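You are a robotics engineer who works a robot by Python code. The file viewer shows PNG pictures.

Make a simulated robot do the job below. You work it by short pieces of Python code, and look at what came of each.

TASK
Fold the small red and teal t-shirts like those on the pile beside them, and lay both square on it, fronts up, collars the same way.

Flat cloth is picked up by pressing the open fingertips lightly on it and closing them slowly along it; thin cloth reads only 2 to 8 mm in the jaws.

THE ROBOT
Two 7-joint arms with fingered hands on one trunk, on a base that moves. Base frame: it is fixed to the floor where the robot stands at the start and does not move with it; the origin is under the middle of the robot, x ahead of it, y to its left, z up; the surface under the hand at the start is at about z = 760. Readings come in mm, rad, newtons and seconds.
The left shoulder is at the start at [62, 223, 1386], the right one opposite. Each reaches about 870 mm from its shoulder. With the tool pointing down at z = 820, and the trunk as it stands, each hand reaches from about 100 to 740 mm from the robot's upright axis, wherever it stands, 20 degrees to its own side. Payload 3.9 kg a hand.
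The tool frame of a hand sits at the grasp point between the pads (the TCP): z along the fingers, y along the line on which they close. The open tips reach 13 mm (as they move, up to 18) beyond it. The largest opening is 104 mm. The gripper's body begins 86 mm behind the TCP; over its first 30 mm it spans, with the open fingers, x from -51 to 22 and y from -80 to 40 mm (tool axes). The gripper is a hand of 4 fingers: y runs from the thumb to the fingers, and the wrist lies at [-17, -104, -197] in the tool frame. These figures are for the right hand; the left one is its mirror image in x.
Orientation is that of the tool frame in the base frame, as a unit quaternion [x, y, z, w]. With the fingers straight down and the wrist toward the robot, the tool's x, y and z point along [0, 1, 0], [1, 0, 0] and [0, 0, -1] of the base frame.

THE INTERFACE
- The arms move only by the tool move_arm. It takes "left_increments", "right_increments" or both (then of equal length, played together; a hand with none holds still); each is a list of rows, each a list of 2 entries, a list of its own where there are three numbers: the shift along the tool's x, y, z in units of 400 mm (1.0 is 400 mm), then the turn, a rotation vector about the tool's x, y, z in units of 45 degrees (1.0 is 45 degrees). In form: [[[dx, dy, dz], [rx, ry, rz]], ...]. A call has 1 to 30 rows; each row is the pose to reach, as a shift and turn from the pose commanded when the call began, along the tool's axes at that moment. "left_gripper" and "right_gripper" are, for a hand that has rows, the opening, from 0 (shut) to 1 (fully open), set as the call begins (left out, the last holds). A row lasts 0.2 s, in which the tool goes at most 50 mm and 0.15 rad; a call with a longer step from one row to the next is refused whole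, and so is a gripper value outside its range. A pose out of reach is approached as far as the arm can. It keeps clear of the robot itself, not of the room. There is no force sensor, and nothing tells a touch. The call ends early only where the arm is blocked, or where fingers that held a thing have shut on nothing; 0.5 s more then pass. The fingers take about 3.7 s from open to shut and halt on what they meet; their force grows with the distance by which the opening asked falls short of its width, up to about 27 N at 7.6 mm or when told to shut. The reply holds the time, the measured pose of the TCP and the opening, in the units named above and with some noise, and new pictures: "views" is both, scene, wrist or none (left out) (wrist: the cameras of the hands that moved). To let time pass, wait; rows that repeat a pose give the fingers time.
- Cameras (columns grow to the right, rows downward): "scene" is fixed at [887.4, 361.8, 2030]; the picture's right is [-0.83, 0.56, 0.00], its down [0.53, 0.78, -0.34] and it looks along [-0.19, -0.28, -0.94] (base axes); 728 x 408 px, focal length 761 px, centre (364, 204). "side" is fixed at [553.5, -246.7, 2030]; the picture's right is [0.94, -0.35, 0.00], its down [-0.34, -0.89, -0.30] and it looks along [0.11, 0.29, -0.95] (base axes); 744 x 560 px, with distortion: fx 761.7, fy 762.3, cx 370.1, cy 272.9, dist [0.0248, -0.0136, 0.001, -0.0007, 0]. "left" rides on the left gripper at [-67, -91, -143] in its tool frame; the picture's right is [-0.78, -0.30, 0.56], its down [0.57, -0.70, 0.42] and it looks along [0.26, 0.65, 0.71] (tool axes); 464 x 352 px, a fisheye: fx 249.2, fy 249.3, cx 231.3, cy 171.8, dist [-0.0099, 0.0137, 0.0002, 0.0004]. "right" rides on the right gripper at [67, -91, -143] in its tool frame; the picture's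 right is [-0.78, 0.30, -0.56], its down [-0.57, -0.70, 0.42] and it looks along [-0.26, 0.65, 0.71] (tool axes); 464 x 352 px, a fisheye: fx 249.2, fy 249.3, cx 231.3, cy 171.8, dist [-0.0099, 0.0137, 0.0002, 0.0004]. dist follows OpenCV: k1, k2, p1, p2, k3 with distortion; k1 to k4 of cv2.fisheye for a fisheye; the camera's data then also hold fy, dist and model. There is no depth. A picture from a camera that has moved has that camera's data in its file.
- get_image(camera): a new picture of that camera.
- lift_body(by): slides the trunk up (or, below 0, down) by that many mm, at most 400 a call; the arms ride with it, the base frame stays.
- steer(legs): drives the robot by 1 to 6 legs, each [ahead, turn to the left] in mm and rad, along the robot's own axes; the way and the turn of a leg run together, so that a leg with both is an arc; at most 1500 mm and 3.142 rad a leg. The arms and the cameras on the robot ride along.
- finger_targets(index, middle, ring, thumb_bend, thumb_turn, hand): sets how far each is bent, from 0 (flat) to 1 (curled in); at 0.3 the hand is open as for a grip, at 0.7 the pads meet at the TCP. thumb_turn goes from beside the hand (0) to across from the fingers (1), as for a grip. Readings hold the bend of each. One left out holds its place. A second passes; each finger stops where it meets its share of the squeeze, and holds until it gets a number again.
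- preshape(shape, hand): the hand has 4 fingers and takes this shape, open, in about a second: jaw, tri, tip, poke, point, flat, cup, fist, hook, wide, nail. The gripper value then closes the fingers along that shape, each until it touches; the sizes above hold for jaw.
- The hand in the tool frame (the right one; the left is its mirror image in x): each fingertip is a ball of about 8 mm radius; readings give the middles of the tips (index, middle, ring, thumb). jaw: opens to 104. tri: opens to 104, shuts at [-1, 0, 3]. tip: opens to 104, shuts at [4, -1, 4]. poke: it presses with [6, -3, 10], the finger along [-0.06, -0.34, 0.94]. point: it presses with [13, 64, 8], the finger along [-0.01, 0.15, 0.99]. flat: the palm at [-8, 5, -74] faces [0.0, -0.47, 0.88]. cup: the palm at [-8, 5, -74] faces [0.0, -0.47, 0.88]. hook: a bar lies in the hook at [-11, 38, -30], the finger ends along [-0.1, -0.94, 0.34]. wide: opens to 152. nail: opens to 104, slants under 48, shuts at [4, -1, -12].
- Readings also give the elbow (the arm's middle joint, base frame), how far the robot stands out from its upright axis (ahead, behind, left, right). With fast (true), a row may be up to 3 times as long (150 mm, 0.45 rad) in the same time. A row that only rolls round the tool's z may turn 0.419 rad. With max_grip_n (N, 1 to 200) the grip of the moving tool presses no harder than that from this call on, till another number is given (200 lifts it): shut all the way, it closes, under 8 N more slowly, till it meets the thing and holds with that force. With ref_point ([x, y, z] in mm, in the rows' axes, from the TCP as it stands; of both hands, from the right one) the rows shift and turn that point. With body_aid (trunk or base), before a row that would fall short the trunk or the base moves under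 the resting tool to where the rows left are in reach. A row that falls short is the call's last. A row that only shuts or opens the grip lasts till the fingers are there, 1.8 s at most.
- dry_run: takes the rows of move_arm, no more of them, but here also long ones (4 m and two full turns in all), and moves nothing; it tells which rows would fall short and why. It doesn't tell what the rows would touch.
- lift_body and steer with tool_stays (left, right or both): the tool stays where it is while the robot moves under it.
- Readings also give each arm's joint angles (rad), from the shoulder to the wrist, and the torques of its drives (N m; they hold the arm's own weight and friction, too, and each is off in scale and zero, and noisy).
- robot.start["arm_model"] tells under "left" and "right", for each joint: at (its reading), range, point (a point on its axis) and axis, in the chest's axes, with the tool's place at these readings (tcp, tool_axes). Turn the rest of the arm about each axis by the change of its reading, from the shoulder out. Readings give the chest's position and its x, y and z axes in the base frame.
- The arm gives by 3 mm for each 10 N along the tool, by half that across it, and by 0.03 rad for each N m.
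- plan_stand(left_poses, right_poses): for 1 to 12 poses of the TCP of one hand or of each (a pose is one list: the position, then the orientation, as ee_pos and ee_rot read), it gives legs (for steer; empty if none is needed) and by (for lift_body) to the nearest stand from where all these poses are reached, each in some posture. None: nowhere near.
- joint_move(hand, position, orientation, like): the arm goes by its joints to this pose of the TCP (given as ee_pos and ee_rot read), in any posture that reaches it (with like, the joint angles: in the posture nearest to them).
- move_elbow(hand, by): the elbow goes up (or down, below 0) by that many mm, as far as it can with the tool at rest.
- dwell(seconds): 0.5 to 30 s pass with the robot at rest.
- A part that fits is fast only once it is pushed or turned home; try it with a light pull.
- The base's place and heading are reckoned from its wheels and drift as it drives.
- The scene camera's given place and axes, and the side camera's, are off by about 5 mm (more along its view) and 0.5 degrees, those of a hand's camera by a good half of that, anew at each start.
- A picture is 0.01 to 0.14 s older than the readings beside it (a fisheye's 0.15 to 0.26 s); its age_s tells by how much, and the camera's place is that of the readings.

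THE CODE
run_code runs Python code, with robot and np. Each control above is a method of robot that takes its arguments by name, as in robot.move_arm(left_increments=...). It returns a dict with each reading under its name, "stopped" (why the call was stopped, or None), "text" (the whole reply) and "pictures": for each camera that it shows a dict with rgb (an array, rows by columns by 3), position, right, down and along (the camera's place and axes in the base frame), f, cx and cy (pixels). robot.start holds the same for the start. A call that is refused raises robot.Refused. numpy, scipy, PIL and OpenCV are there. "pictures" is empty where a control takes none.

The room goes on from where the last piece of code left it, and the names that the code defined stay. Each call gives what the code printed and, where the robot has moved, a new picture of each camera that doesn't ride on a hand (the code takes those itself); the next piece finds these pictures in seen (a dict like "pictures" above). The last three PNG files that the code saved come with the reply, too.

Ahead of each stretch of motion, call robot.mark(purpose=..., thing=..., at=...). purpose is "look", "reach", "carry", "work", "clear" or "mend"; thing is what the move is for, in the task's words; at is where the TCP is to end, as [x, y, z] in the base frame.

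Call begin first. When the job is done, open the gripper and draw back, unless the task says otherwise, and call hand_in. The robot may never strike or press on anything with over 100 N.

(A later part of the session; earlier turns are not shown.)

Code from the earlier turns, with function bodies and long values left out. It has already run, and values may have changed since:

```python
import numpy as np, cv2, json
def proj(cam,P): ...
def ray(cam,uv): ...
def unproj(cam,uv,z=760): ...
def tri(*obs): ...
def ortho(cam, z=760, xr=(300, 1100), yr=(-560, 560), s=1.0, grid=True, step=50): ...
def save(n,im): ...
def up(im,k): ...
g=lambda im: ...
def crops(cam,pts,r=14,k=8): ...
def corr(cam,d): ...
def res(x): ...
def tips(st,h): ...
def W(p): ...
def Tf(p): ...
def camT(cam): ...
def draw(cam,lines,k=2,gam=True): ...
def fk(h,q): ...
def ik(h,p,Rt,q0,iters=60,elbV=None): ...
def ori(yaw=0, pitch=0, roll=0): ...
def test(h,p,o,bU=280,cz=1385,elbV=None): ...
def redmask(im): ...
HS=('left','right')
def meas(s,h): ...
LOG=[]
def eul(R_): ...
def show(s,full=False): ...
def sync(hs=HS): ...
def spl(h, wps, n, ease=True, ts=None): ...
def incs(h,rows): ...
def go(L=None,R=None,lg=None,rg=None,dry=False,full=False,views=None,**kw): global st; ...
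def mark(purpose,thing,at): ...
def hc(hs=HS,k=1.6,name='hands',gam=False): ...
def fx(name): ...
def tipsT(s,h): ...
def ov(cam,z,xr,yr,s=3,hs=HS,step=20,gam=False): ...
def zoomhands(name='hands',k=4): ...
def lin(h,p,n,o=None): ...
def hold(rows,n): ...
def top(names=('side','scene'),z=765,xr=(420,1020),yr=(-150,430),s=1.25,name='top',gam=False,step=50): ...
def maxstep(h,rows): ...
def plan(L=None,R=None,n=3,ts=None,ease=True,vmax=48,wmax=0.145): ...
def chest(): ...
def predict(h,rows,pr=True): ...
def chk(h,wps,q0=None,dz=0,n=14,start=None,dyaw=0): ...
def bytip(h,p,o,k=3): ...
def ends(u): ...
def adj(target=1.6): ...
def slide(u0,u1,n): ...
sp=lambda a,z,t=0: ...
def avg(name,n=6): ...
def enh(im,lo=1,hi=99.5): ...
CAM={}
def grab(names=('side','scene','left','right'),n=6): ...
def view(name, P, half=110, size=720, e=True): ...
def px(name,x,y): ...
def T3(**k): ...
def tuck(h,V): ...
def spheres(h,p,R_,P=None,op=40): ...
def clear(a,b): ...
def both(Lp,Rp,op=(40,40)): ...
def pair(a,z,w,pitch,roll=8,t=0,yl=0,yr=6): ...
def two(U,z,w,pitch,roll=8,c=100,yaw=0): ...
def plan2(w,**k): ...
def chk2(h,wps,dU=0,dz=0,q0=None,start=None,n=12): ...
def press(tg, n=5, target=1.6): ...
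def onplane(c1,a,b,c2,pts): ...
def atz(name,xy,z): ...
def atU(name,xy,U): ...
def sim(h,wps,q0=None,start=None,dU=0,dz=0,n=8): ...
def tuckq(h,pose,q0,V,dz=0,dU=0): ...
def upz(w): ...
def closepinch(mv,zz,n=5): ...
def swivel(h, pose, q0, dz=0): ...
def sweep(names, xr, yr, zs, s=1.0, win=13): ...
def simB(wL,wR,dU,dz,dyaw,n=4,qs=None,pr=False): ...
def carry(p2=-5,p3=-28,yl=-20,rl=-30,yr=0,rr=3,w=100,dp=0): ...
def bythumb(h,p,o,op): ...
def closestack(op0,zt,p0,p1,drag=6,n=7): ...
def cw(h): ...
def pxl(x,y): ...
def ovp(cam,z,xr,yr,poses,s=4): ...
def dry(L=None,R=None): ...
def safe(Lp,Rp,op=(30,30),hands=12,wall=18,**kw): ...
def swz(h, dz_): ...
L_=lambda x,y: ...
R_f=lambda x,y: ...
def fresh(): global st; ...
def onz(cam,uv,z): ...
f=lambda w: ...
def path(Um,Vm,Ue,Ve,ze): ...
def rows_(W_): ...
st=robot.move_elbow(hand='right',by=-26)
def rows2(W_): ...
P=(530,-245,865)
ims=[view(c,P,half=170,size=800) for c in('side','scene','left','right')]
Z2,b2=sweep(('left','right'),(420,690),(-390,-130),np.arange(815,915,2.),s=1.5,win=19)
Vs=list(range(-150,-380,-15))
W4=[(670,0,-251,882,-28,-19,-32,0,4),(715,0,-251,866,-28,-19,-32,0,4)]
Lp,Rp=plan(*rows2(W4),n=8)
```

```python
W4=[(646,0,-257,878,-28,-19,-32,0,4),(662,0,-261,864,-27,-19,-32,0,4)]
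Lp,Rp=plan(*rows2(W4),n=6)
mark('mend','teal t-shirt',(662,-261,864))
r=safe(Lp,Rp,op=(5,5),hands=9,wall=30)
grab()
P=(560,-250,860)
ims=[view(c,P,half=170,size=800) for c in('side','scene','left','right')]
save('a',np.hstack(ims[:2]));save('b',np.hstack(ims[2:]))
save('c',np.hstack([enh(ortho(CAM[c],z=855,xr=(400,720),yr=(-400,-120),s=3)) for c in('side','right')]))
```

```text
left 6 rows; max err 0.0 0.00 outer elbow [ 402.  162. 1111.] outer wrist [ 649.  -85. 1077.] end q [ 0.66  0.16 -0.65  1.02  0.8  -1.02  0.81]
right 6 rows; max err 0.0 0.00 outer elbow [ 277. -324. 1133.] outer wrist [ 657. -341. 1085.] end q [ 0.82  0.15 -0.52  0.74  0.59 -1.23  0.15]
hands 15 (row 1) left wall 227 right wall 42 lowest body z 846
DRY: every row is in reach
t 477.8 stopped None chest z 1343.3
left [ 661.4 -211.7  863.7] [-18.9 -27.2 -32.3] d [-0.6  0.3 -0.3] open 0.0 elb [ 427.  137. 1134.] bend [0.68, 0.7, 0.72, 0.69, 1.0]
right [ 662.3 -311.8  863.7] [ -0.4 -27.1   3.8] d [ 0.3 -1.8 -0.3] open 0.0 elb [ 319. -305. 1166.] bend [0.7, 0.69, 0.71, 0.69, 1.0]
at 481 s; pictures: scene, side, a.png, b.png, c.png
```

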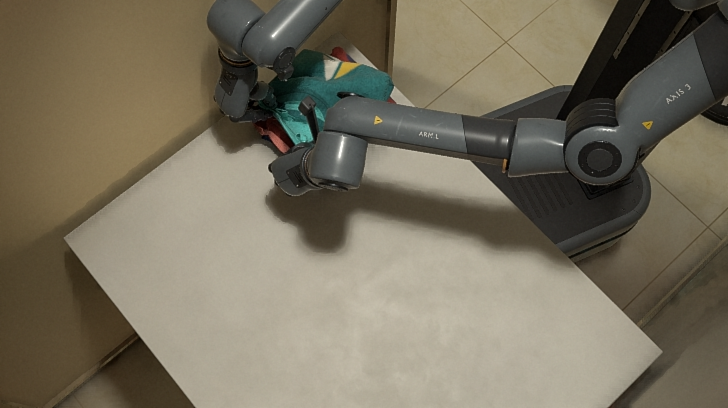

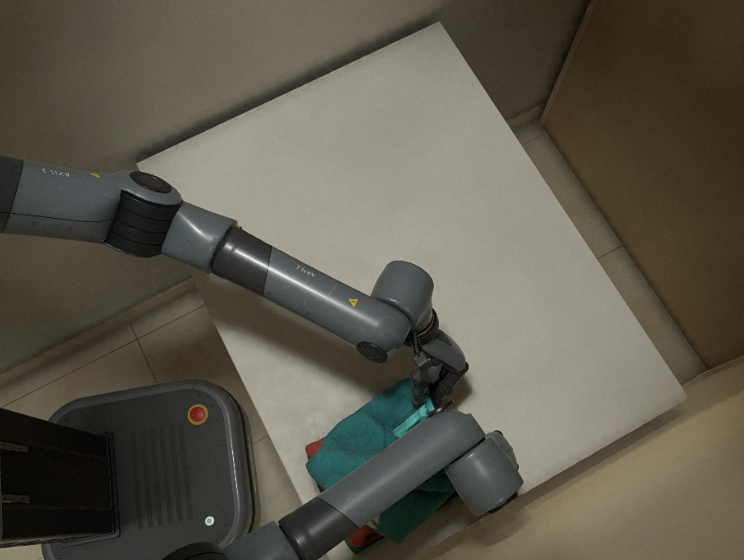

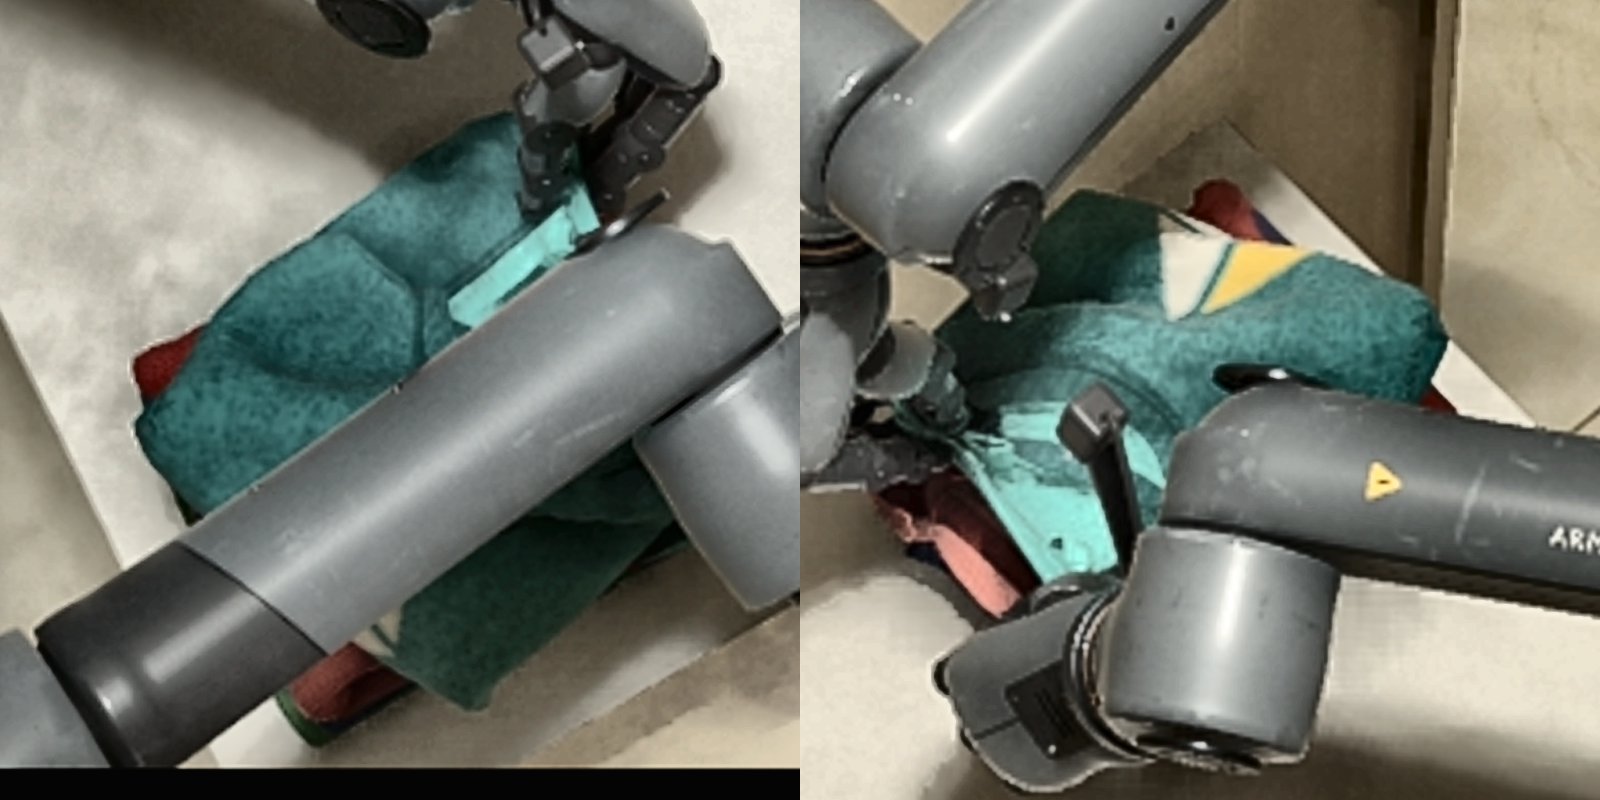

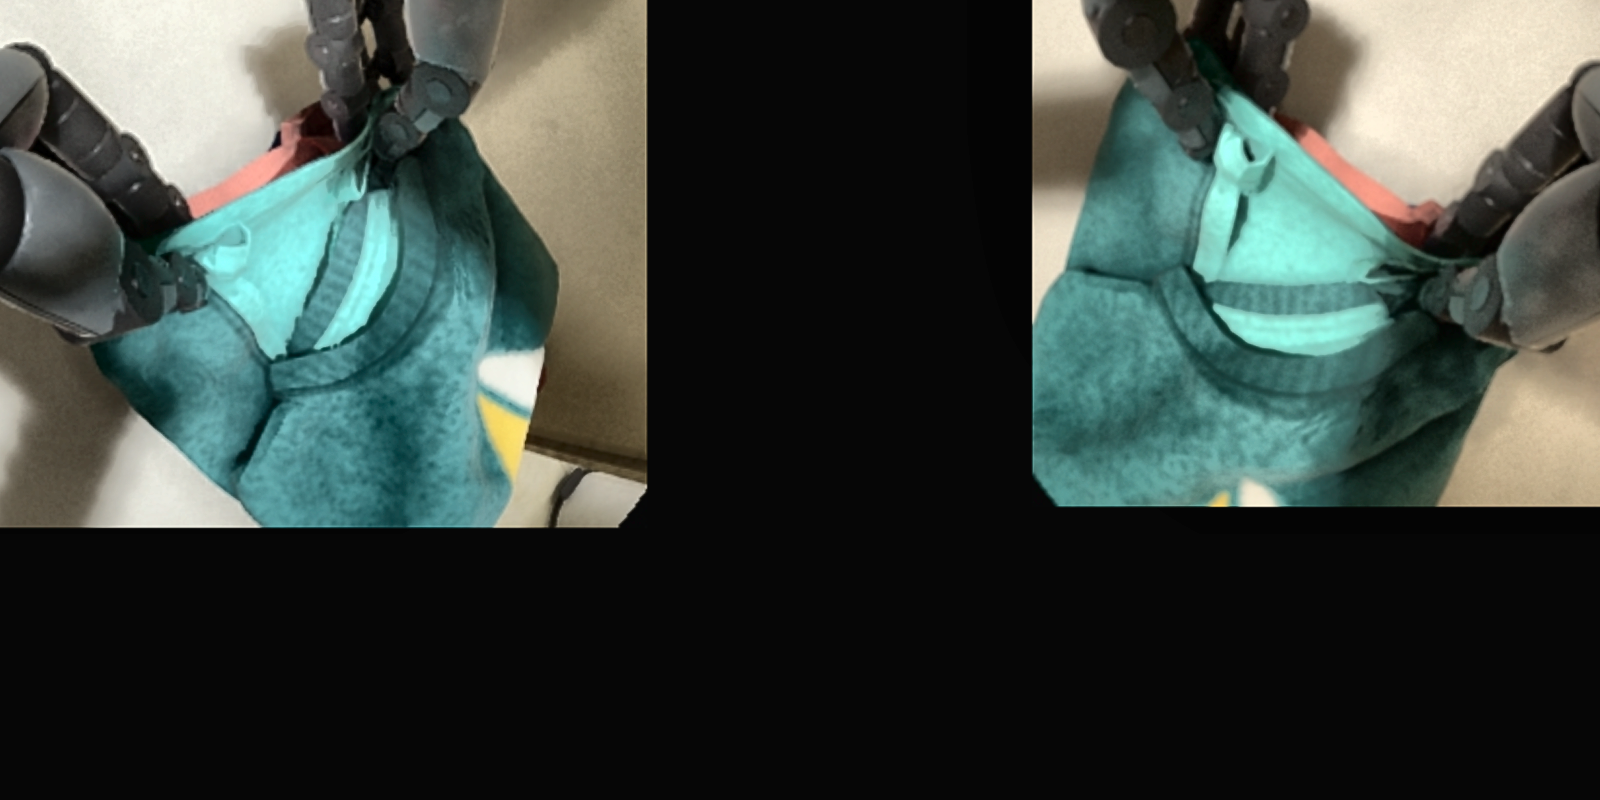

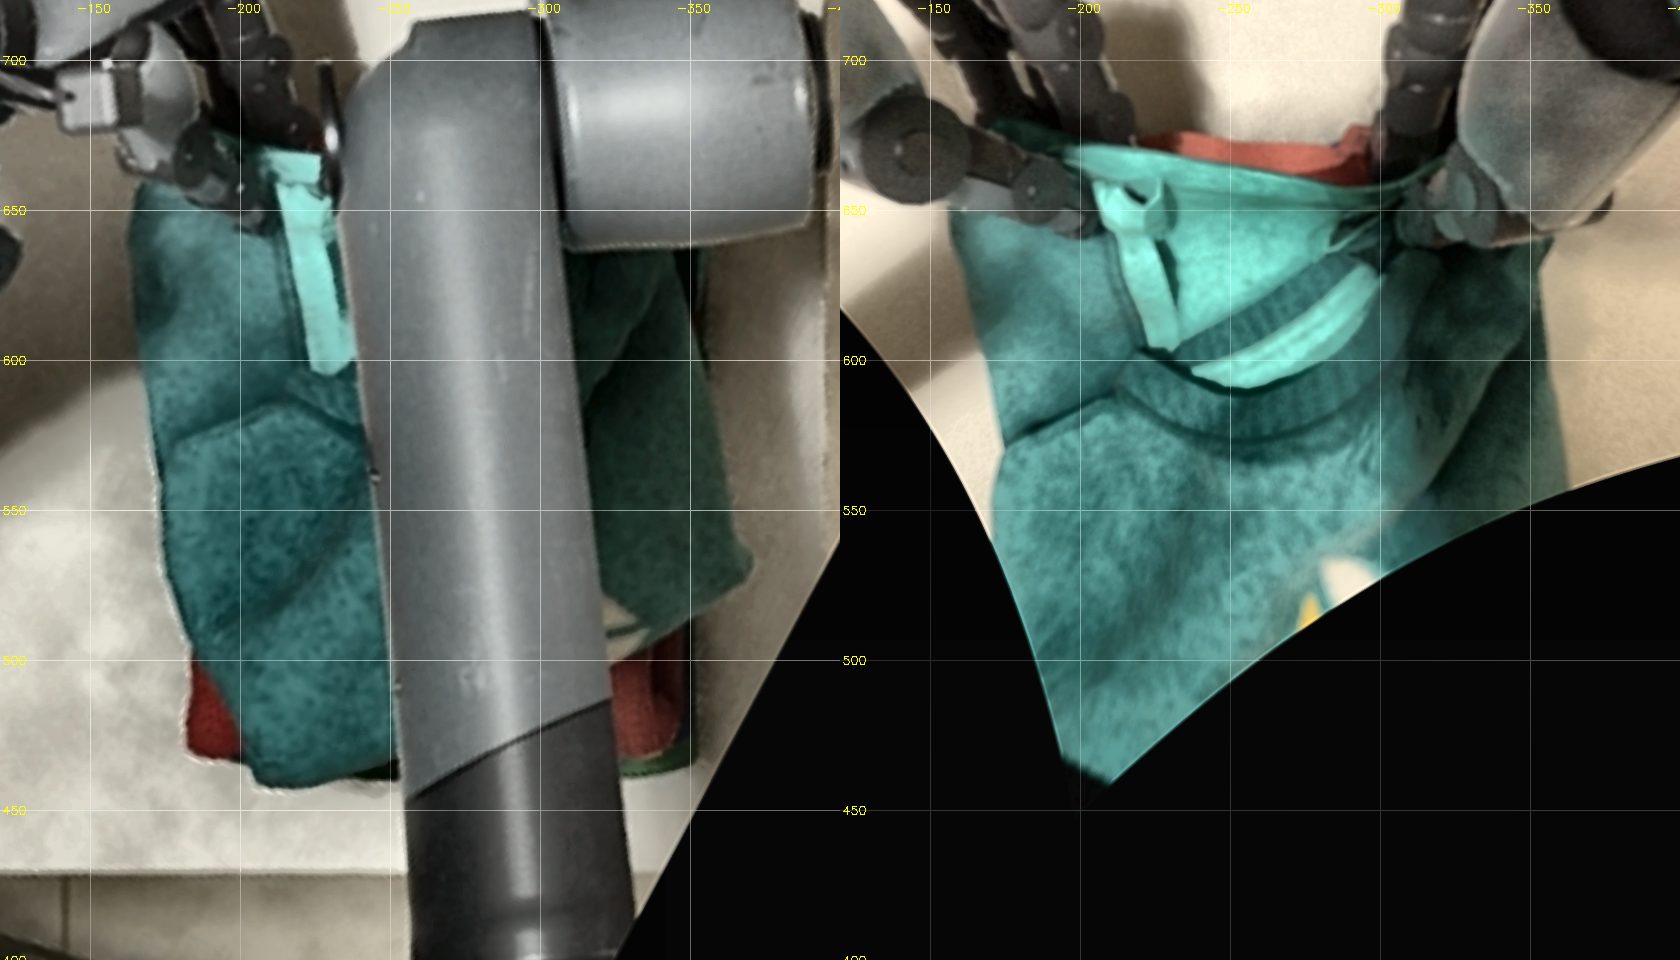

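```python
P=(590,-215,855)
ims=[view(c,P,half=75,size=600) for c in('side','left','right')]
save('a',np.hstack(ims))
xr=(500,690);yr=(-300,-150)
for nm in (('left','right'),('left','right','side')):
    Z2,b2=sweep(nm,xr,yr,np.arange(825,905,1.5),s=2,win=21)
    Vs=list(range(-165,-300,-10));print('    ',' '.join('%4d'%v for v in Vs))
    for U in range(660,500,-10):
        print(U,' ',' '.join('%4d'%Z2[int((xr[1]-U)*2),int((yr[1]-v)*2)] if b2[int((xr[1]-U)*2),int((yr[1]-v)*2)]>(0.3 if len(nm)==2 else 0.7) else '   .' for v in Vs))
```

```text
-165 -175 -185 -195 -205 -215 -225 -235 -245 -255 -265 -275 -285 -295
660      .    .    .    .  897  889  895  876  880  843  825  825  825  825
650      .    .  882  867  900  888  895    .  870  853  852  888  873  828
640    876  879  885  877  868  873  873    .  849  843  843  840  835  852
630      .  825  871  876    .  870  873  861    .  853  835  828  895  852
620      .  871  868  871  867  898    .    .  843  831  825  850  849  849
610    862  837  861  865  856  850  846  825  825  825  844  844  849  847
600      .  864    .  867  856    .    .  825  834  832  835  846  844  868
590    844  861  858  844  838    .  883  894  900  825  837  834  826  877
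580    841  861  834  838  835  871    .    .  849  880  876  831  870  882
570    874  861  897  904  825    .    .  867  904  904  858  853  852  900
560    829    .    .  904    .    .  885  859  900  892  834  837  834  828
550      .    .    .    .    .    .  876  895  895  883    .  825  825  877
540      .    .    .    .    .  877  835  882  871  855    .  855  850    .
530      .    .    .    .    .    .  852  870  864  831    .  846    .    .
520      .    .    .    .  855    .  861  855  856  825    .  829  835    .
510      .    .    .    .    .    .  850  843  838  825  859    .  825    .
     -165 -175 -185 -195 -205 -215 -225 -235 -245 -255 -265 -275 -285 -295
660      .  832    .    .  895  889  895  876  880  835    .  832  826  825
650    874  876  867  867    .  888  894  873  870  853  852  888  873  838
640    874  871  883  874  864  873  870    .    .    .    .  840  832  867
630    865  825  868  874    .  870  871  861    .    .  835  826  900  852
620    859  846  865  856  864  862  864    .    .  831  825  850  897  849
610    858  837  861  864  856  850  844    .  825    .  844  844  889  846
600    844  849  852  841    .  844  826  825  831  832  837  846  901  867
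590    850  861  846  846  843  855    .    .    .    .  837  834  904  892
580    847  859  847  847  847  847  858    .    .    .    .    .  904  883
570    844  859  846    .    .    .    .  858  880  904    .  850  904  900
560    829    .    .  873    .    .    .  859  895  892  904    .  894  879
550      .    .    .    .    .    .  874    .  883  882    .  886  883  876
540      .    .    .    .    .    .    .  880  882  852    .  835    .  867
530      .    .    .    .    .  865  876  877  864  829    .  849    .    .
520      .    .    .    .    .    .  864  864  855    .    .  861    .    .
510      .    .    .    .    .    .    .    .  838    .    .  858    .    .
at 481 s; pictures: a.png
```

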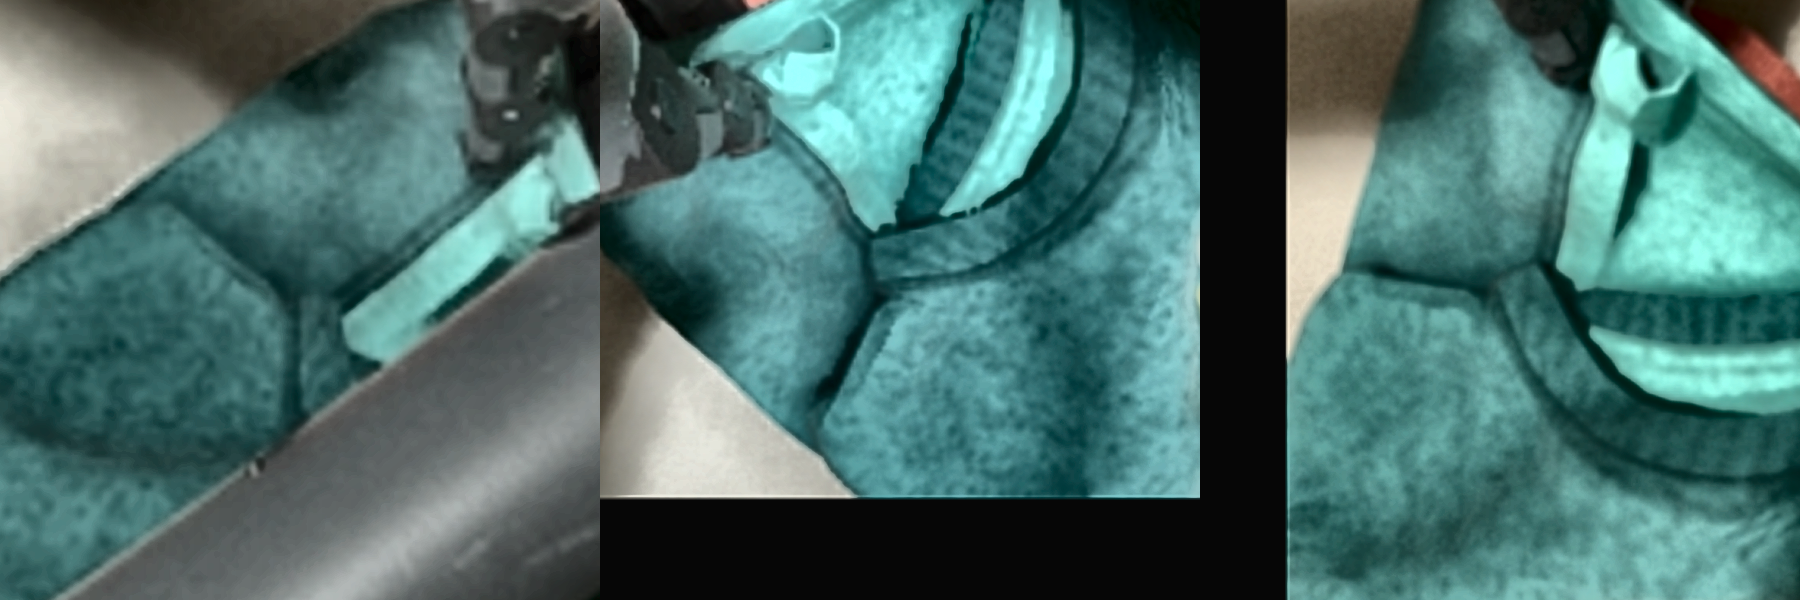

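```python
Lw=f([((666,-211,865),(-19,-27,-32)),((677,-208,872),(-19,-26,-31)),((668,-203,910),(-17,-19,-26)),((625,-200,915),(-13,-10,-18)),((578,-200,893),(-10,-4,-12))])
Lp,_=plan(Lw,None,n=19,ts=[0.25,0.42,0.6,0.78,1.0])
print(len(Lp))
mark('mend','teal t-shirt',(578,-200,893))
r=safe(Lp,None,op=(42,5),hands=8,wall=30,lg=0.4)
if r:
    grab()
    P=(590,-215,855)
    save('a',np.hstack([view(c,P,half=90,size=600) for c in('side','left','right')]))
    save('c',np.hstack([enh(ov(CAM[c],852,(500,700),(-330,-140),s=4,hs=['left'])) for c in('left','right')]))
    print(np.round(tipsT(st,'left')))
```

```text
19
left 19 rows; max err 0.0 0.00 outer elbow [ 373.  194. 1092.] outer wrist [ 687.  -91. 1071.] end q [ 0.4   0.29 -1.    1.61 -0.02 -1.21  1.38]
right 1 rows; max err 0.0 0.00 outer elbow [ 318. -305. 1166.] outer wrist [ 657. -341. 1085.] end q [ 0.82  0.15 -0.52  0.75  0.58 -1.23  0.15]
hands 16 (row 0) left wall 195 right wall 42 lowest body z 838
DRY: every row is in reach
t 486.3 stopped None chest z 1343.7
left [ 577.9 -199.   893.4] [ -9.8  -4.2 -12. ] d [-0.1  1.   0.4] open 41.4 elb [ 364.  193. 1087.] bend [0.54, 0.54, 0.54, 0.54, 1.0]
right [ 662.3 -311.8  863.6] [ -0.4 -27.    3.8] d [ 0.3 -1.8 -0.4] open 0.0 elb [ 319. -305. 1167.] bend [0.7, 0.69, 0.71, 0.69, 1.0]
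[[ 604. -213.  889.]
 [ 608. -194.  885.]
 [ 610. -173.  884.]
 [ 549. -195.  892.]]
at 486 s; pictures: scene, side, a.png, c.png
```

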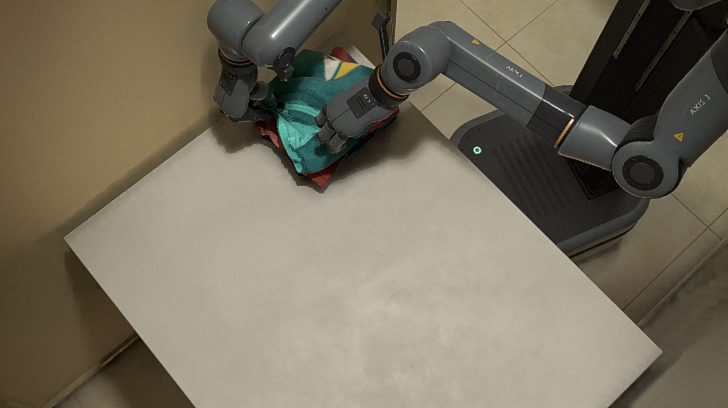

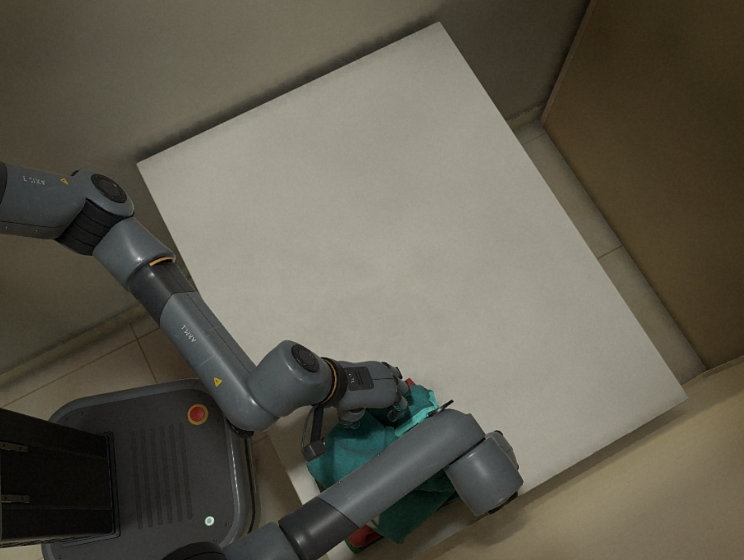

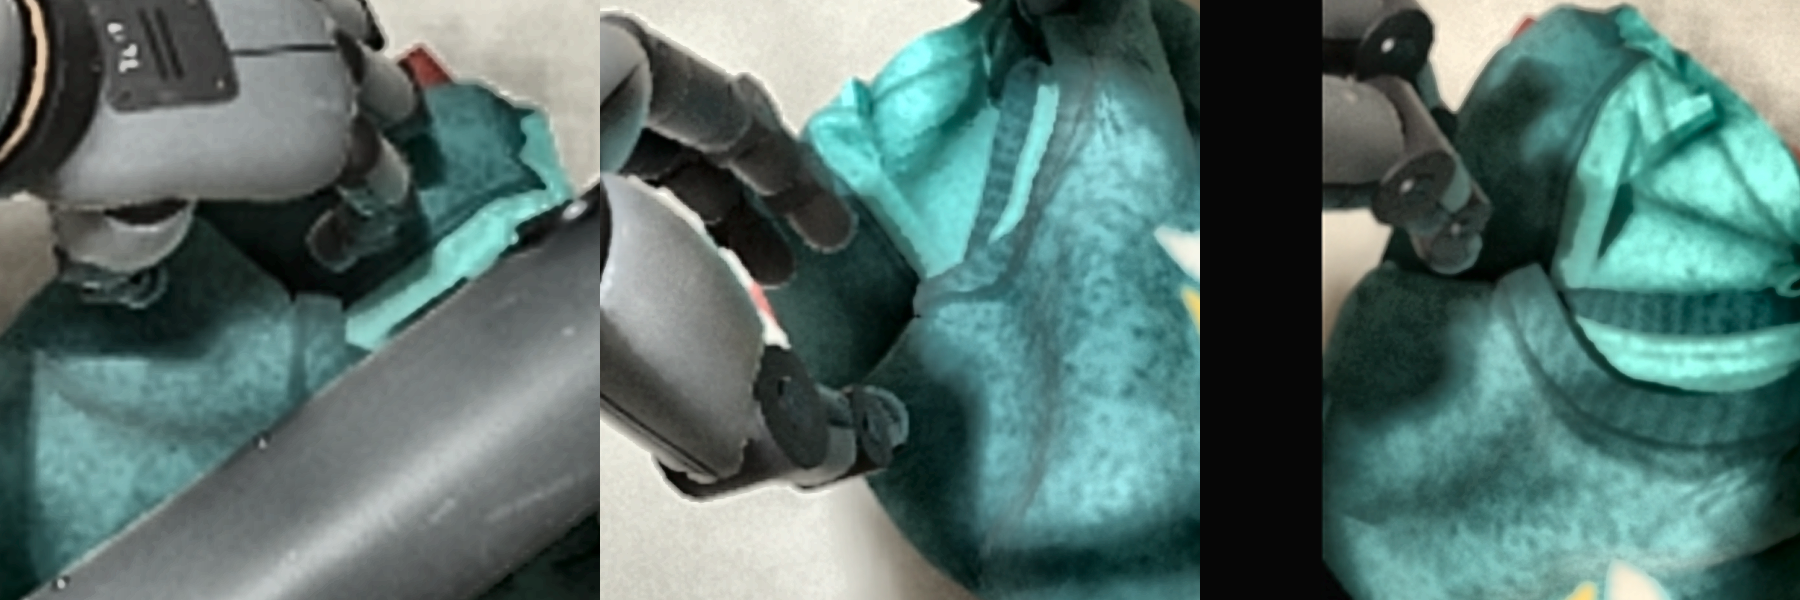

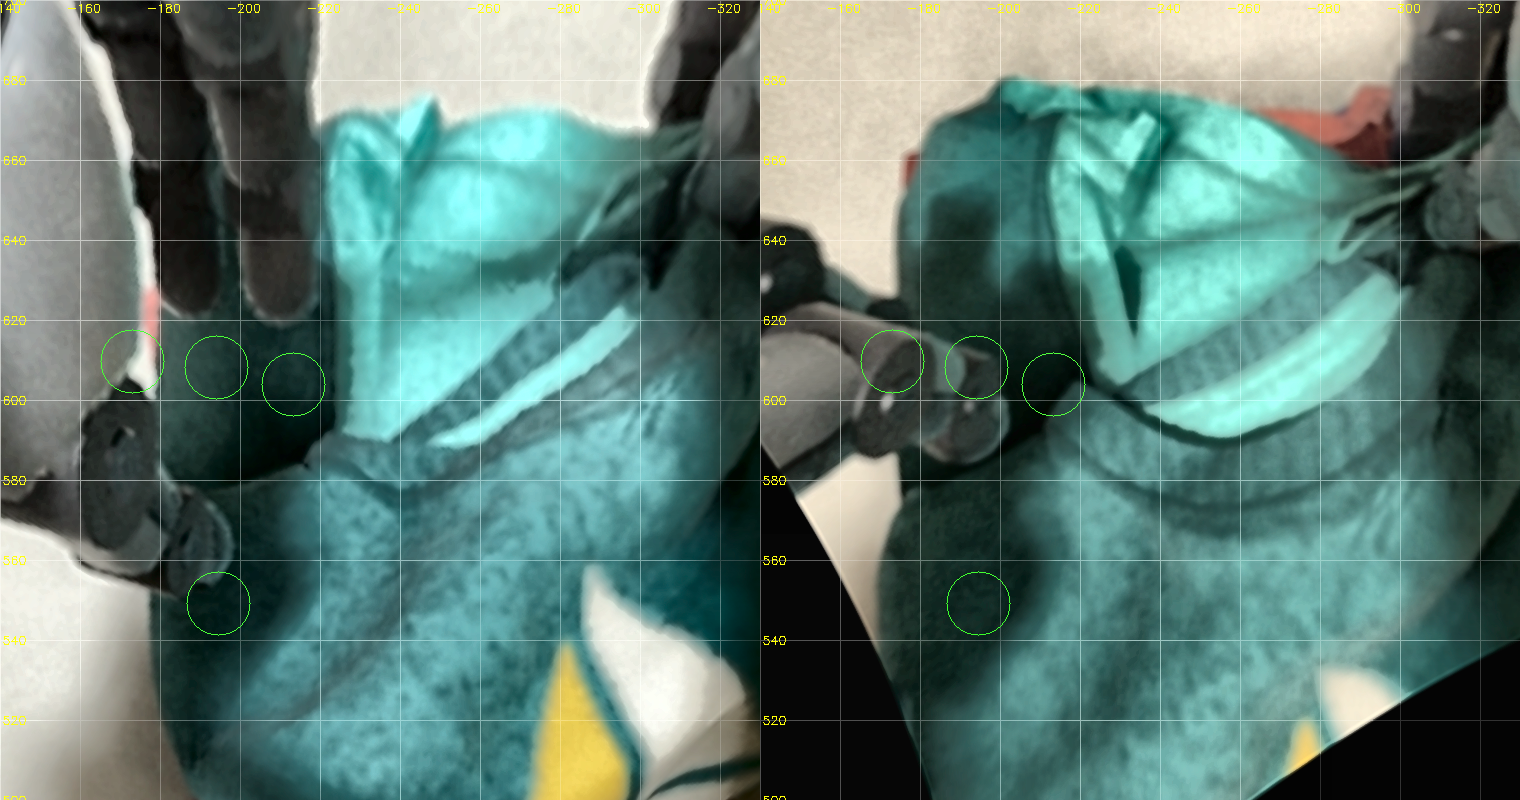

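```python
print('junction',T3(side=(297,297),left=(318,312),right=(293,285)),T3(left=(318,312),right=(293,285)))
print('tip',T3(side=(340,298),left=(322,277),right=(337,265)))
xr=(480,690);yr=(-370,-150)
for nm in (('left','right'),('left','right','side')):
    Z2,b2=sweep(nm,xr,yr,np.arange(825,905,1.5),s=2,win=21)
    Vs=list(range(-175,-360,-10));print('    ',' '.join('%4d'%v for v in Vs))
    for U in range(670,480,-10):
        print(U,' ',' '.join('%4d'%Z2[int((xr[1]-U)*2),int((yr[1]-v)*2)] if b2[int((xr[1]-U)*2),int((yr[1]-v)*2)]>(0.3 if len(nm)==2 else 0.6) else '   .' for v in Vs))
save('a',np.vstack([np.hstack([enh(g(ortho(CAM[c],z=z,xr=(540,630),yr=(-250,-160),s=5,step=10))) for c in('left','right','side')]) for z in(838,846)]))
```

```text
junction (array([ 589.276, -213.086,  846.086]), array([0.9, 4.4, 4. ])) (array([ 588.769, -213.144,  846.084]), array([4.2, 4.2]))
tip (array([ 600.876, -220.15 ,  840.247]), array([1.6, 4.8, 3.2]))
     -175 -185 -195 -205 -215 -225 -235 -245 -255 -265 -275 -285 -295 -305 -315 -325 -335 -345 -355
670      .    .    .    .  891    .    .    .  834  832  834  837  897  850  879  891    .    .  835
660    846    .    .    .  871  880    .    .  855  831  840  853    .    .  882    .  901  897    .
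650    856  871    .  886  876    .    .  831  831  844  859  856  861    .  846    .  900    .  862
640    835  880  847    .  859  885    .  831  831  834  828  873  873  844  888  904  897  876  861
630      .  865  858  829  858  870    .  832  874  867  834  904  859  841  864  904  867  850  852
620      .  903    .    .    .  865  825  874  871  831  838  838  844  844  846  825  891  874  855
610    894    .  849  838    .  852  825  825  874  835  894  849  856  864  838  904  889  868  856
600      .    .  825  828  825  879    .  903  837  877  852  858  885  879  837  876  876  865  853
590      .  882  895  840  831  904  829  873  847  849  903  904  886  879  879  877  882  865  852
580    838  900  901  847  850  892  852  852    .    .  879  901  888  879  876  874  882  867  853
570      .  900  900  846  849  883  853    .  871    .    .  903  885  876  874  825  873  862  855
560      .  892    .  849  846  861    .  855  901    .    .  903  880  873  870  825  858  853  841
550    855    .    .  844  846    .    .  888  883    .  879  895  841  868  861  855    .  841    .
540    849    .  852  838  847  903  864  883  904    .  876  871    .    .  849  837  828    .    .
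530      .    .  844  850  898  871  868    .  895    .  846    .    .    .  838  831  826    .    .
520      .    .  855  877  870  886  871  895    .    .    .  838  835    .  834  829  828    .    .
510      .    .  861  892  895    .    .  880    .    .  841  825  831  826    .    .    .    .    .
500      .    .    .    .  892    .  882  853    .    .  829    .  825    .    .    .    .    .    .
490      .    .  853    .  853    .  865  843    .    .    .    .    .    .    .    .    .    .    .
     -175 -185 -195 -205 -215 -225 -235 -245 -255 -265 -275 -285 -295 -305 -315 -325 -335 -345 -355
670    840  856  865  859  891  892    .  825  825  832  832  843  897  903    .  891  853    .    .
660    846  856    .    .  871  885    .  837  855  856  840  852  868    .    .  868  864    .    .
650      .  843  855  886  876  891    .  897    .  846  867  862  861    .  853  877  873    .  900
640    835  877  849    .  859  882    .  831  831  834  864  873  864  841  888  862  837    .  861
630      .    .    .  847  858  870  870  873    .  867  834  903  859  891  849  865  868    .  853
620    831  859    .  850    .  864  825  874  871  831  838  888  846  844  853  853  894  874  853
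610    894  840    .  838    .  850    .  825  874  835  894  892  856  861  838  879  880  871  855
600      .  831  825  828  825  880  826    .  837    .  852  880  888  868  843  877  877  868  852
590    903  882  895  838  831  894    .    .  847  849  903  904  891  876  861  880  882  867  855
580    868    .  901  825  850  904  852    .    .    .  837  904  891  873  877  876  876  867  855
570    904    .    .  846  847  895  853  885    .  847    .  903  894  874  837  874  873  862  855
560      .    .    .  849  849  861  870  855  892    .    .  903  885  873  841    .    .    .  841
550      .    .    .  841  847    .  867  898  864    .  879  895  876  867  861    .    .    .    .
540    850    .  825  838  847  861  865  885    .    .  876  873  868  852  847  837  825    .    .
530    843    .  838  853  864  873  879    .    .    .  855  847  904  828  837  831    .    .    .
520    831  825  840  879  871  886  871    .    .    .  850  840  837  886  834  829    .    .  849
510    825  826  850  883  895    .  885  883    .  889  841  826  831  825    .    .    .    .  853
500      .    .    .  894  894  886  879  855    .  870  829    .  825    .    .  840    .    .  838
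490      .    .  853    .  853  877  865  841    .  870  825    .    .    .    .    .    .    .  837
at 486 s; pictures: a.png
```

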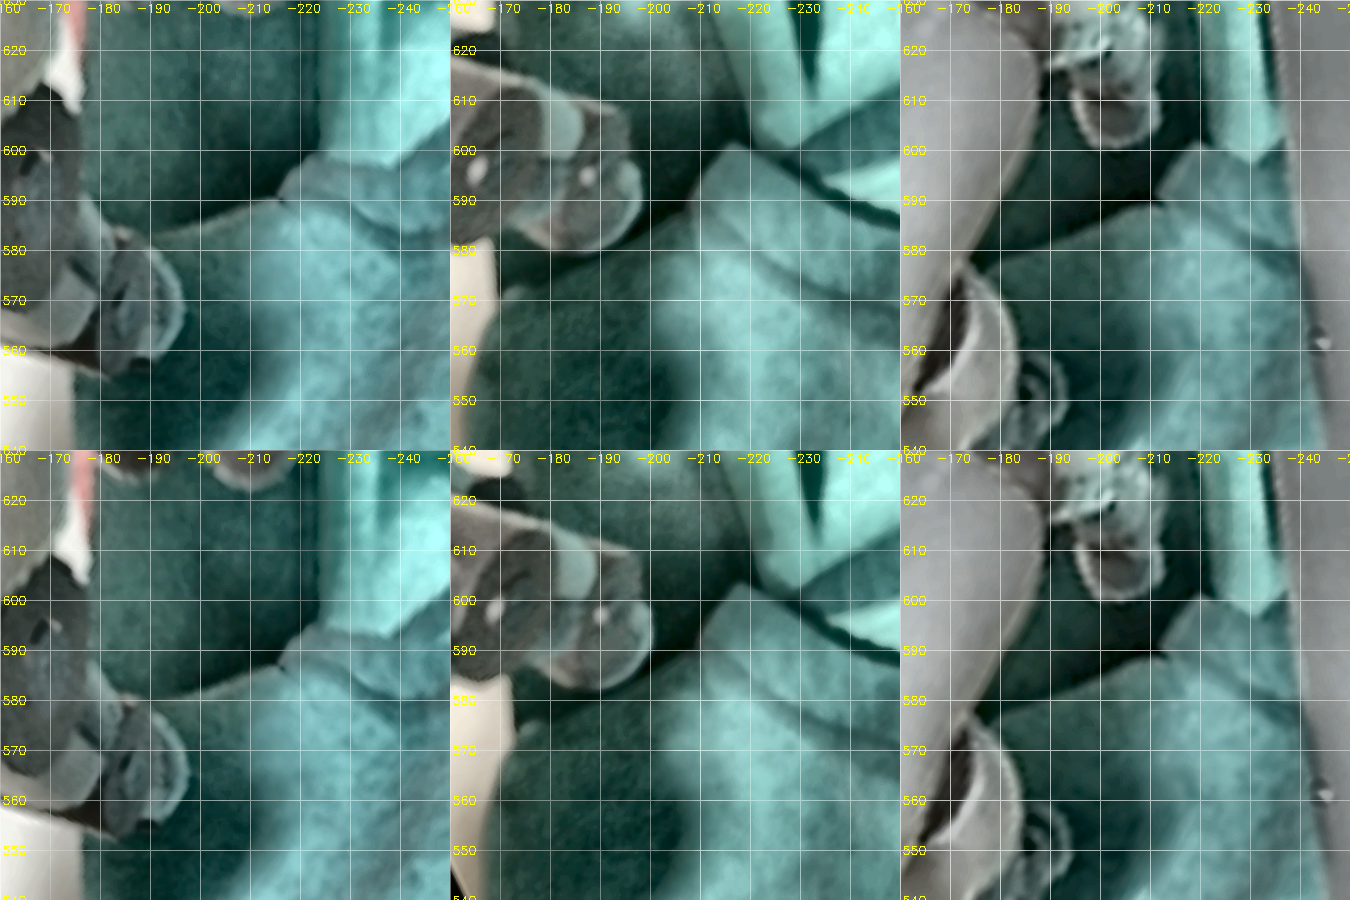

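```python
for o in [(8,-2,-12),(0,-2,-12)]:
    Lp,_=plan(f([((569,-202,849),o)]),None,n=6);print(o,np.round(both(Lp,None,(42,5))))
for o in [(8,-2,-12),(5,-5,-20),(0,-5,-20),(-5,-10,-22),(-5,-15,-25),(0,-15,-25)]:
    Lp,_=plan(f([((586,-200,860),(8,-2,-12)),((675,-200,872),o)]),None,n=10);print(o,np.round(both(Lp,None,(30,5))))
t=np.array(st['left_fingertips']);print(t)
for o in [(8,-2,-12)]:
    print(np.round(np.array([569,-202,849])+t@ori(*o).T,1))
```

```text
left 6 rows; max err 0.0 0.00 outer elbow [ 362.  191. 1086.] outer wrist [ 496. -130. 1085.] end q [ 0.34  0.14 -1.03  1.4  -0.27 -1.26  1.71]
right 1 rows; max err 0.0 0.00 outer elbow [ 318. -305. 1166.] outer wrist [ 657. -341. 1085.] end q [ 0.82  0.15 -0.52  0.74  0.58 -1.23  0.15]
hands 55 (row 0) left wall 198 right wall 42 lowest body z 858
(8, -2, -12) [ 55. 198.  42.   0.]
left 6 rows; max err 0.0 0.00 outer elbow [ 363.  192. 1086.] outer wrist [ 496. -129. 1085.] end q [ 0.34  0.19 -1.04  1.44 -0.22 -1.18  1.6 ]
right 1 rows; max err 0.0 0.00 outer elbow [ 318. -305. 1166.] outer wrist [ 657. -341. 1085.] end q [ 0.82  0.15 -0.52  0.74  0.58 -1.23  0.15]
hands 54 (row 0) left wall 197 right wall 42 lowest body z 858
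(0, -2, -12) [ 54. 197.  42.   0.]
left 10 rows; max err 0.0 0.00 outer elbow [ 362.  190. 1086.] outer wrist [ 496. -130. 1085.] end q [ 0.54  0.14 -0.9   1.19 -0.09 -1.15  1.59]
right 1 rows; max err 0.0 0.00 outer elbow [ 318. -305. 1166.] outer wrist [ 657. -341. 1085.] end q [ 0.82  0.15 -0.52  0.74  0.58 -1.23  0.15]
hands 5 (row 9) left wall 199 right wall 42 lowest body z 864
(8, -2, -12) [  5. 199.  42.   0.]
left 10 rows; max err 0.0 0.00 outer elbow [ 361.  190. 1086.] outer wrist [ 580. -125. 1059.] end q [ 0.49  0.2  -0.86  1.27 -0.02 -1.02  1.56]
right 1 rows; max err 0.0 0.00 outer elbow [ 318. -305. 1166.] outer wrist [ 657. -341. 1085.] end q [ 0.82  0.15 -0.52  0.74  0.58 -1.23  0.15]
hands 10 (row 9) left wall 199 right wall 42 lowest body z 864
(5, -5, -20) [ 10. 199.  42.   0.]
left 10 rows; max err 0.0 0.00 outer elbow [ 361.  190. 1086.] outer wrist [ 587. -117. 1059.] end q [ 0.5   0.23 -0.87  1.29  0.05 -0.97  1.48]
right 1 rows; max err 0.0 0.00 outer elbow [ 318. -305. 1166.] outer wrist [ 657. -341. 1085.] end q [ 0.82  0.15 -0.52  0.74  0.58 -1.23  0.15]
hands 15 (row 9) left wall 199 right wall 42 lowest body z 864
(0, -5, -20) [ 15. 199.  42.   0.]
left 10 rows; max err 0.0 0.00 outer elbow [ 361.  190. 1085.] outer wrist [ 611. -105. 1063.] end q [ 0.53  0.25 -0.84  1.28  0.25 -0.95  1.32]
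right 1 rows; max err 0.0 0.00 outer elbow [ 318. -305. 1166.] outer wrist [ 657. -341. 1085.] end q [ 0.82  0.15 -0.52  0.74  0.58 -1.23  0.15]
hands 14 (row 9) left wall 199 right wall 42 lowest body z 864
(-5, -10, -22) [ 14. 199.  42.   0.]
left 10 rows; max err 0.0 0.00 outer elbow [ 361.  190. 1085.] outer wrist [ 627.  -97. 1064.] end q [ 0.54  0.25 -0.79  1.26  0.38 -0.96  1.26]
right 1 rows; max err 0.0 0.00 outer elbow [ 318. -305. 1166.] outer wrist [ 657. -341. 1085.] end q [ 0.82  0.15 -0.52  0.74  0.58 -1.23  0.15]
hands 13 (row 9) left wall 199 right wall 42 lowest body z 862
(-5, -15, -25) [ 13. 199.  42.   0.]
left 10 rows; max err 0.0 0.00 outer elbow [ 361.  190. 1085.] outer wrist [ 619. -102. 1064.] end q [ 0.52  0.22 -0.78  1.27  0.29 -0.98  1.36]
right 1 rows; max err 0.0 0.00 outer elbow [ 318. -305. 1166.] outer wrist [ 657. -341. 1085.] end q [ 0.82  0.15 -0.52  0.74  0.58 -1.23  0.15]
hands 10 (row 9) left wall 199 right wall 42 lowest body z 862
(0, -15, -25) [ 10. 199.  42.   0.]
[[ -9.   28.3   4.1]
 [ 10.9  29.4   3.7]
 [ 31.9  27.5   0.8]
 [  0.1 -28.9   3.6]]
[[ 598.3 -207.6  845.9]
 [ 596.5 -188.1  842.1]
 [ 591.6 -167.5  840.6]
 [ 540.4 -206.7  846.5]]
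at 486 s; pictures: none, as the robot has not moved
```

```python
o=(8,-2,-12)
Lp,_=plan(f([((571,-202,868),(4,-2,-12)),((569,-202,848.5),o)]),None,n=6)
mark('mend','teal t-shirt',(587,-200,849))
r=safe(Lp,None,op=(42,5),hands=8,wall=30)
if r:
    d=ori(*o)[:,1]
    Lp=[(np.array([569,-202,848.5])+np.array([d[0],d[1],0])*min(i+1,7)*2.6,ori(*o)) for i in range(9)]
    r=go(Lp,None,lg=0.0,full=True)
    grab()
    P=(590,-215,855)
    save('a',np.hstack([view(c,P,half=90,size=600) for c in('scene','left','right')]))
```

```text
left 6 rows; max err 0.0 0.00 outer elbow [ 362.  191. 1086.] outer wrist [ 495. -130. 1088.] end q [ 0.34  0.14 -1.03  1.4  -0.27 -1.26  1.72]
right 1 rows; max err 0.0 0.00 outer elbow [ 318. -305. 1166.] outer wrist [ 657. -341. 1085.] end q [ 0.82  0.15 -0.52  0.74  0.58 -1.23  0.15]
hands 52 (row 1) left wall 198 right wall 42 lowest body z 857
DRY: every row is in reach
t 488.0 stopped None chest z 1343.8
left [ 568.  -201.6  849.3] [  7.8  -2.2 -12.1] d [-1.   0.4  0.8] open 41.4 elb [ 349.  167. 1080.] bend [0.54, 0.54, 0.54, 0.54, 1.0]
right [ 662.  -311.9  863.6] [ -0.4 -27.    3.8] d [ 0.  -1.9 -0.4] open 0.0 elb [ 319. -305. 1167.] bend [0.7, 0.69, 0.71, 0.69, 1.0]
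t 490.3 stopped None chest z 1343.8
left [ 586.1 -199.5  849. ] [  7.8  -2.3 -12.1] d [-0.9 -0.   0.5] open 0.0 elb [ 356.  164. 1084.] bend [0.69, 0.71, 0.72, 0.7, 1.0]
   tips [[-6.4, 5.0, 4.8], [10.9, 2.0, 3.8], [28.7, 0.9, 0.2], [0.1, -8.2, 4.4]] tq [11.58, -2.77, 4.19, 6.35, -1.55, -0.08, -0.02] q [0.403, 0.183, -1.058, 1.384, -0.192, -1.246, 1.74]
right [ 662.1 -311.9  863.6] [ -0.4 -27.    3.8] d [ 0.1 -1.9 -0.4] open 0.0 elb [ 319. -305. 1167.] bend [0.7, 0.69, 0.71, 0.69, 1.0]
   tips [[7.5, 3.7, 4.0], [-11.2, 7.2, 4.0], [-29.5, 1.6, 1.3], [-1.1, -11.5, 3.0]] tq [13.91, 3.14, 4.5, 6.68, -0.89, 0.39, -0.08] q [0.824, 0.148, -0.517, 0.74, 0.581, -1.229, 0.154]
at 491 s; pictures: scene, side, a.png
```

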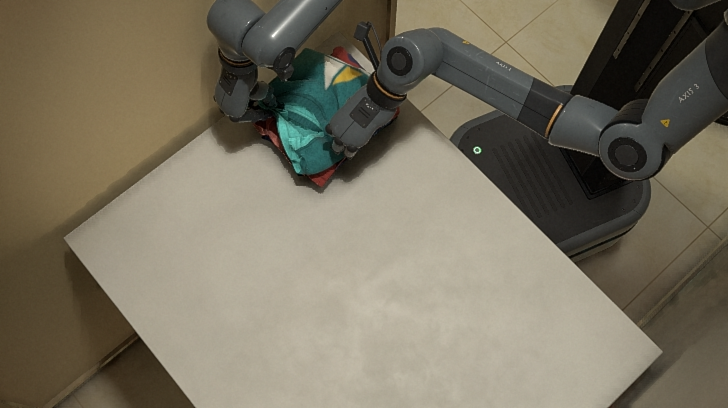

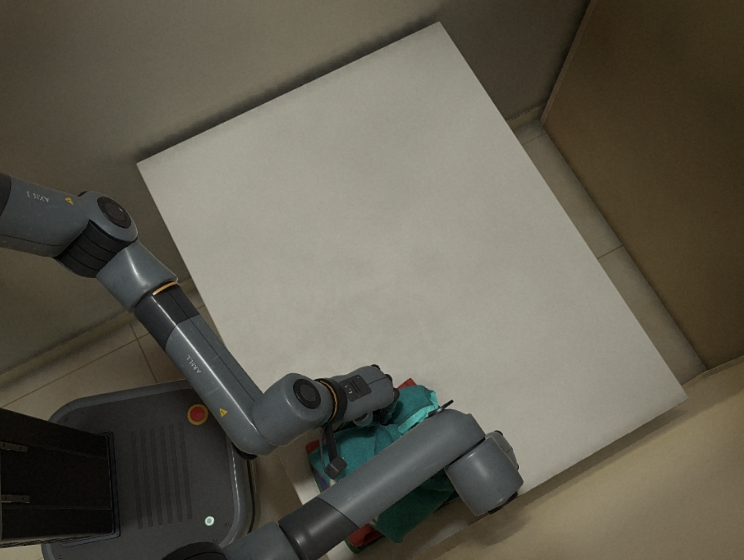

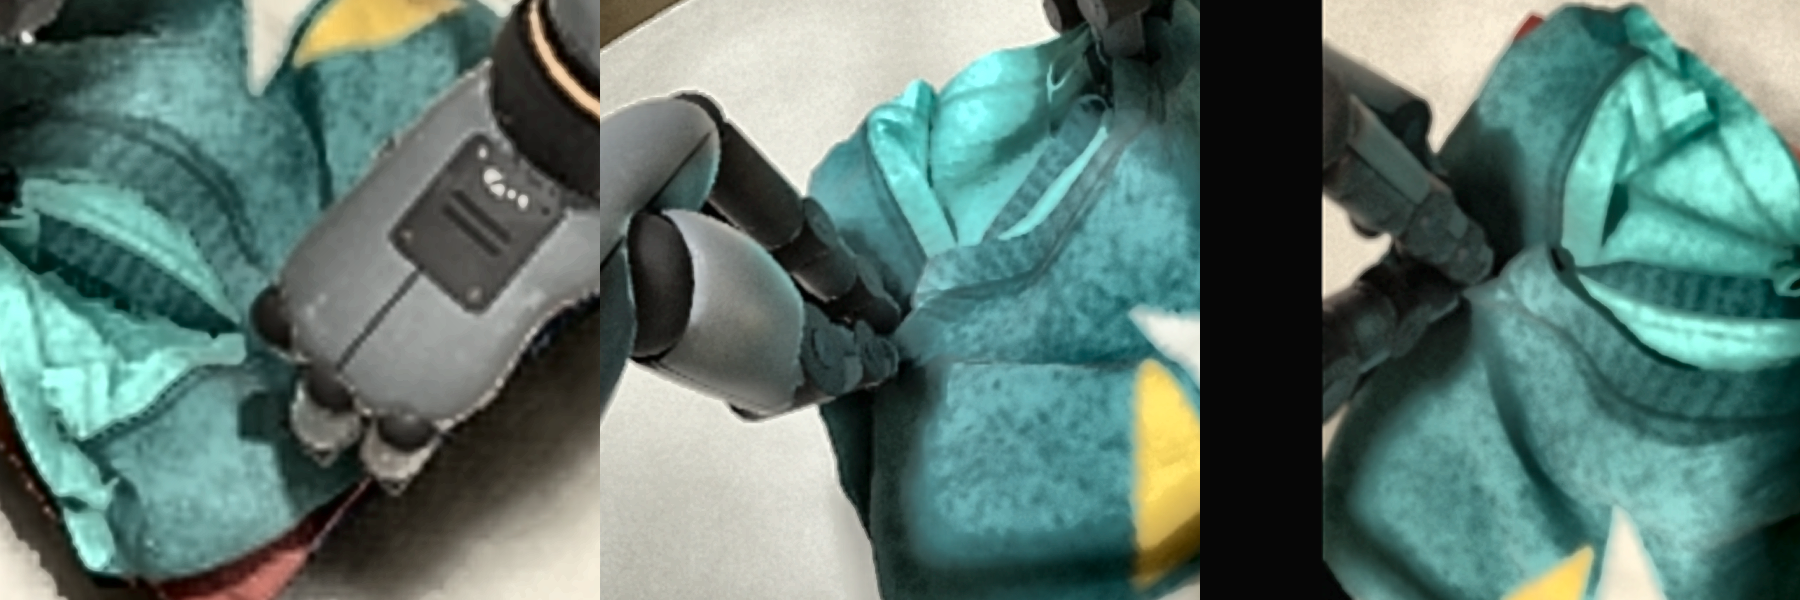

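```python
Lp,_=plan(f([((593,-199,868),(8,-4,-13)),((615,-197,888),(6,-8,-16))]),None,n=6)
mark('mend','teal t-shirt',(615,-197,888))
r=safe(Lp,None,op=(5,5),hands=8,wall=30)
grab()
P=(580,-240,860)
ims=[view(c,P,half=150,size=800) for c in('side','scene','left','right')]
save('a',np.hstack(ims[:2]));save('b',np.hstack(ims[2:]))
```

```text
left 6 rows; max err 0.0 0.00 outer elbow [ 373.  175. 1092.] outer wrist [ 530. -135. 1085.] end q [ 0.44  0.23 -0.93  1.48 -0.   -1.24  1.6 ]
right 1 rows; max err 0.0 0.00 outer elbow [ 318. -305. 1167.] outer wrist [ 657. -341. 1085.] end q [ 0.82  0.15 -0.52  0.74  0.58 -1.23  0.15]
hands 44 (row 3) left wall 214 right wall 42 lowest body z 862
DRY: every row is in reach
t 492.5 stopped None chest z 1343.8
left [ 614.4 -196.2  888.2] [  6.1  -8.2 -16.1] d [-0.6  0.8  0.2] open 0.0 elb [ 370.  174. 1090.] bend [0.69, 0.71, 0.72, 0.7, 1.0]
right [ 662.2 -311.9  863.5] [ -0.4 -27.    3.8] d [ 0.2 -1.9 -0.5] open 0.0 elb [ 319. -305. 1167.] bend [0.7, 0.69, 0.71, 0.69, 1.0]
at 492 s; pictures: scene, side, a.png, b.png
```

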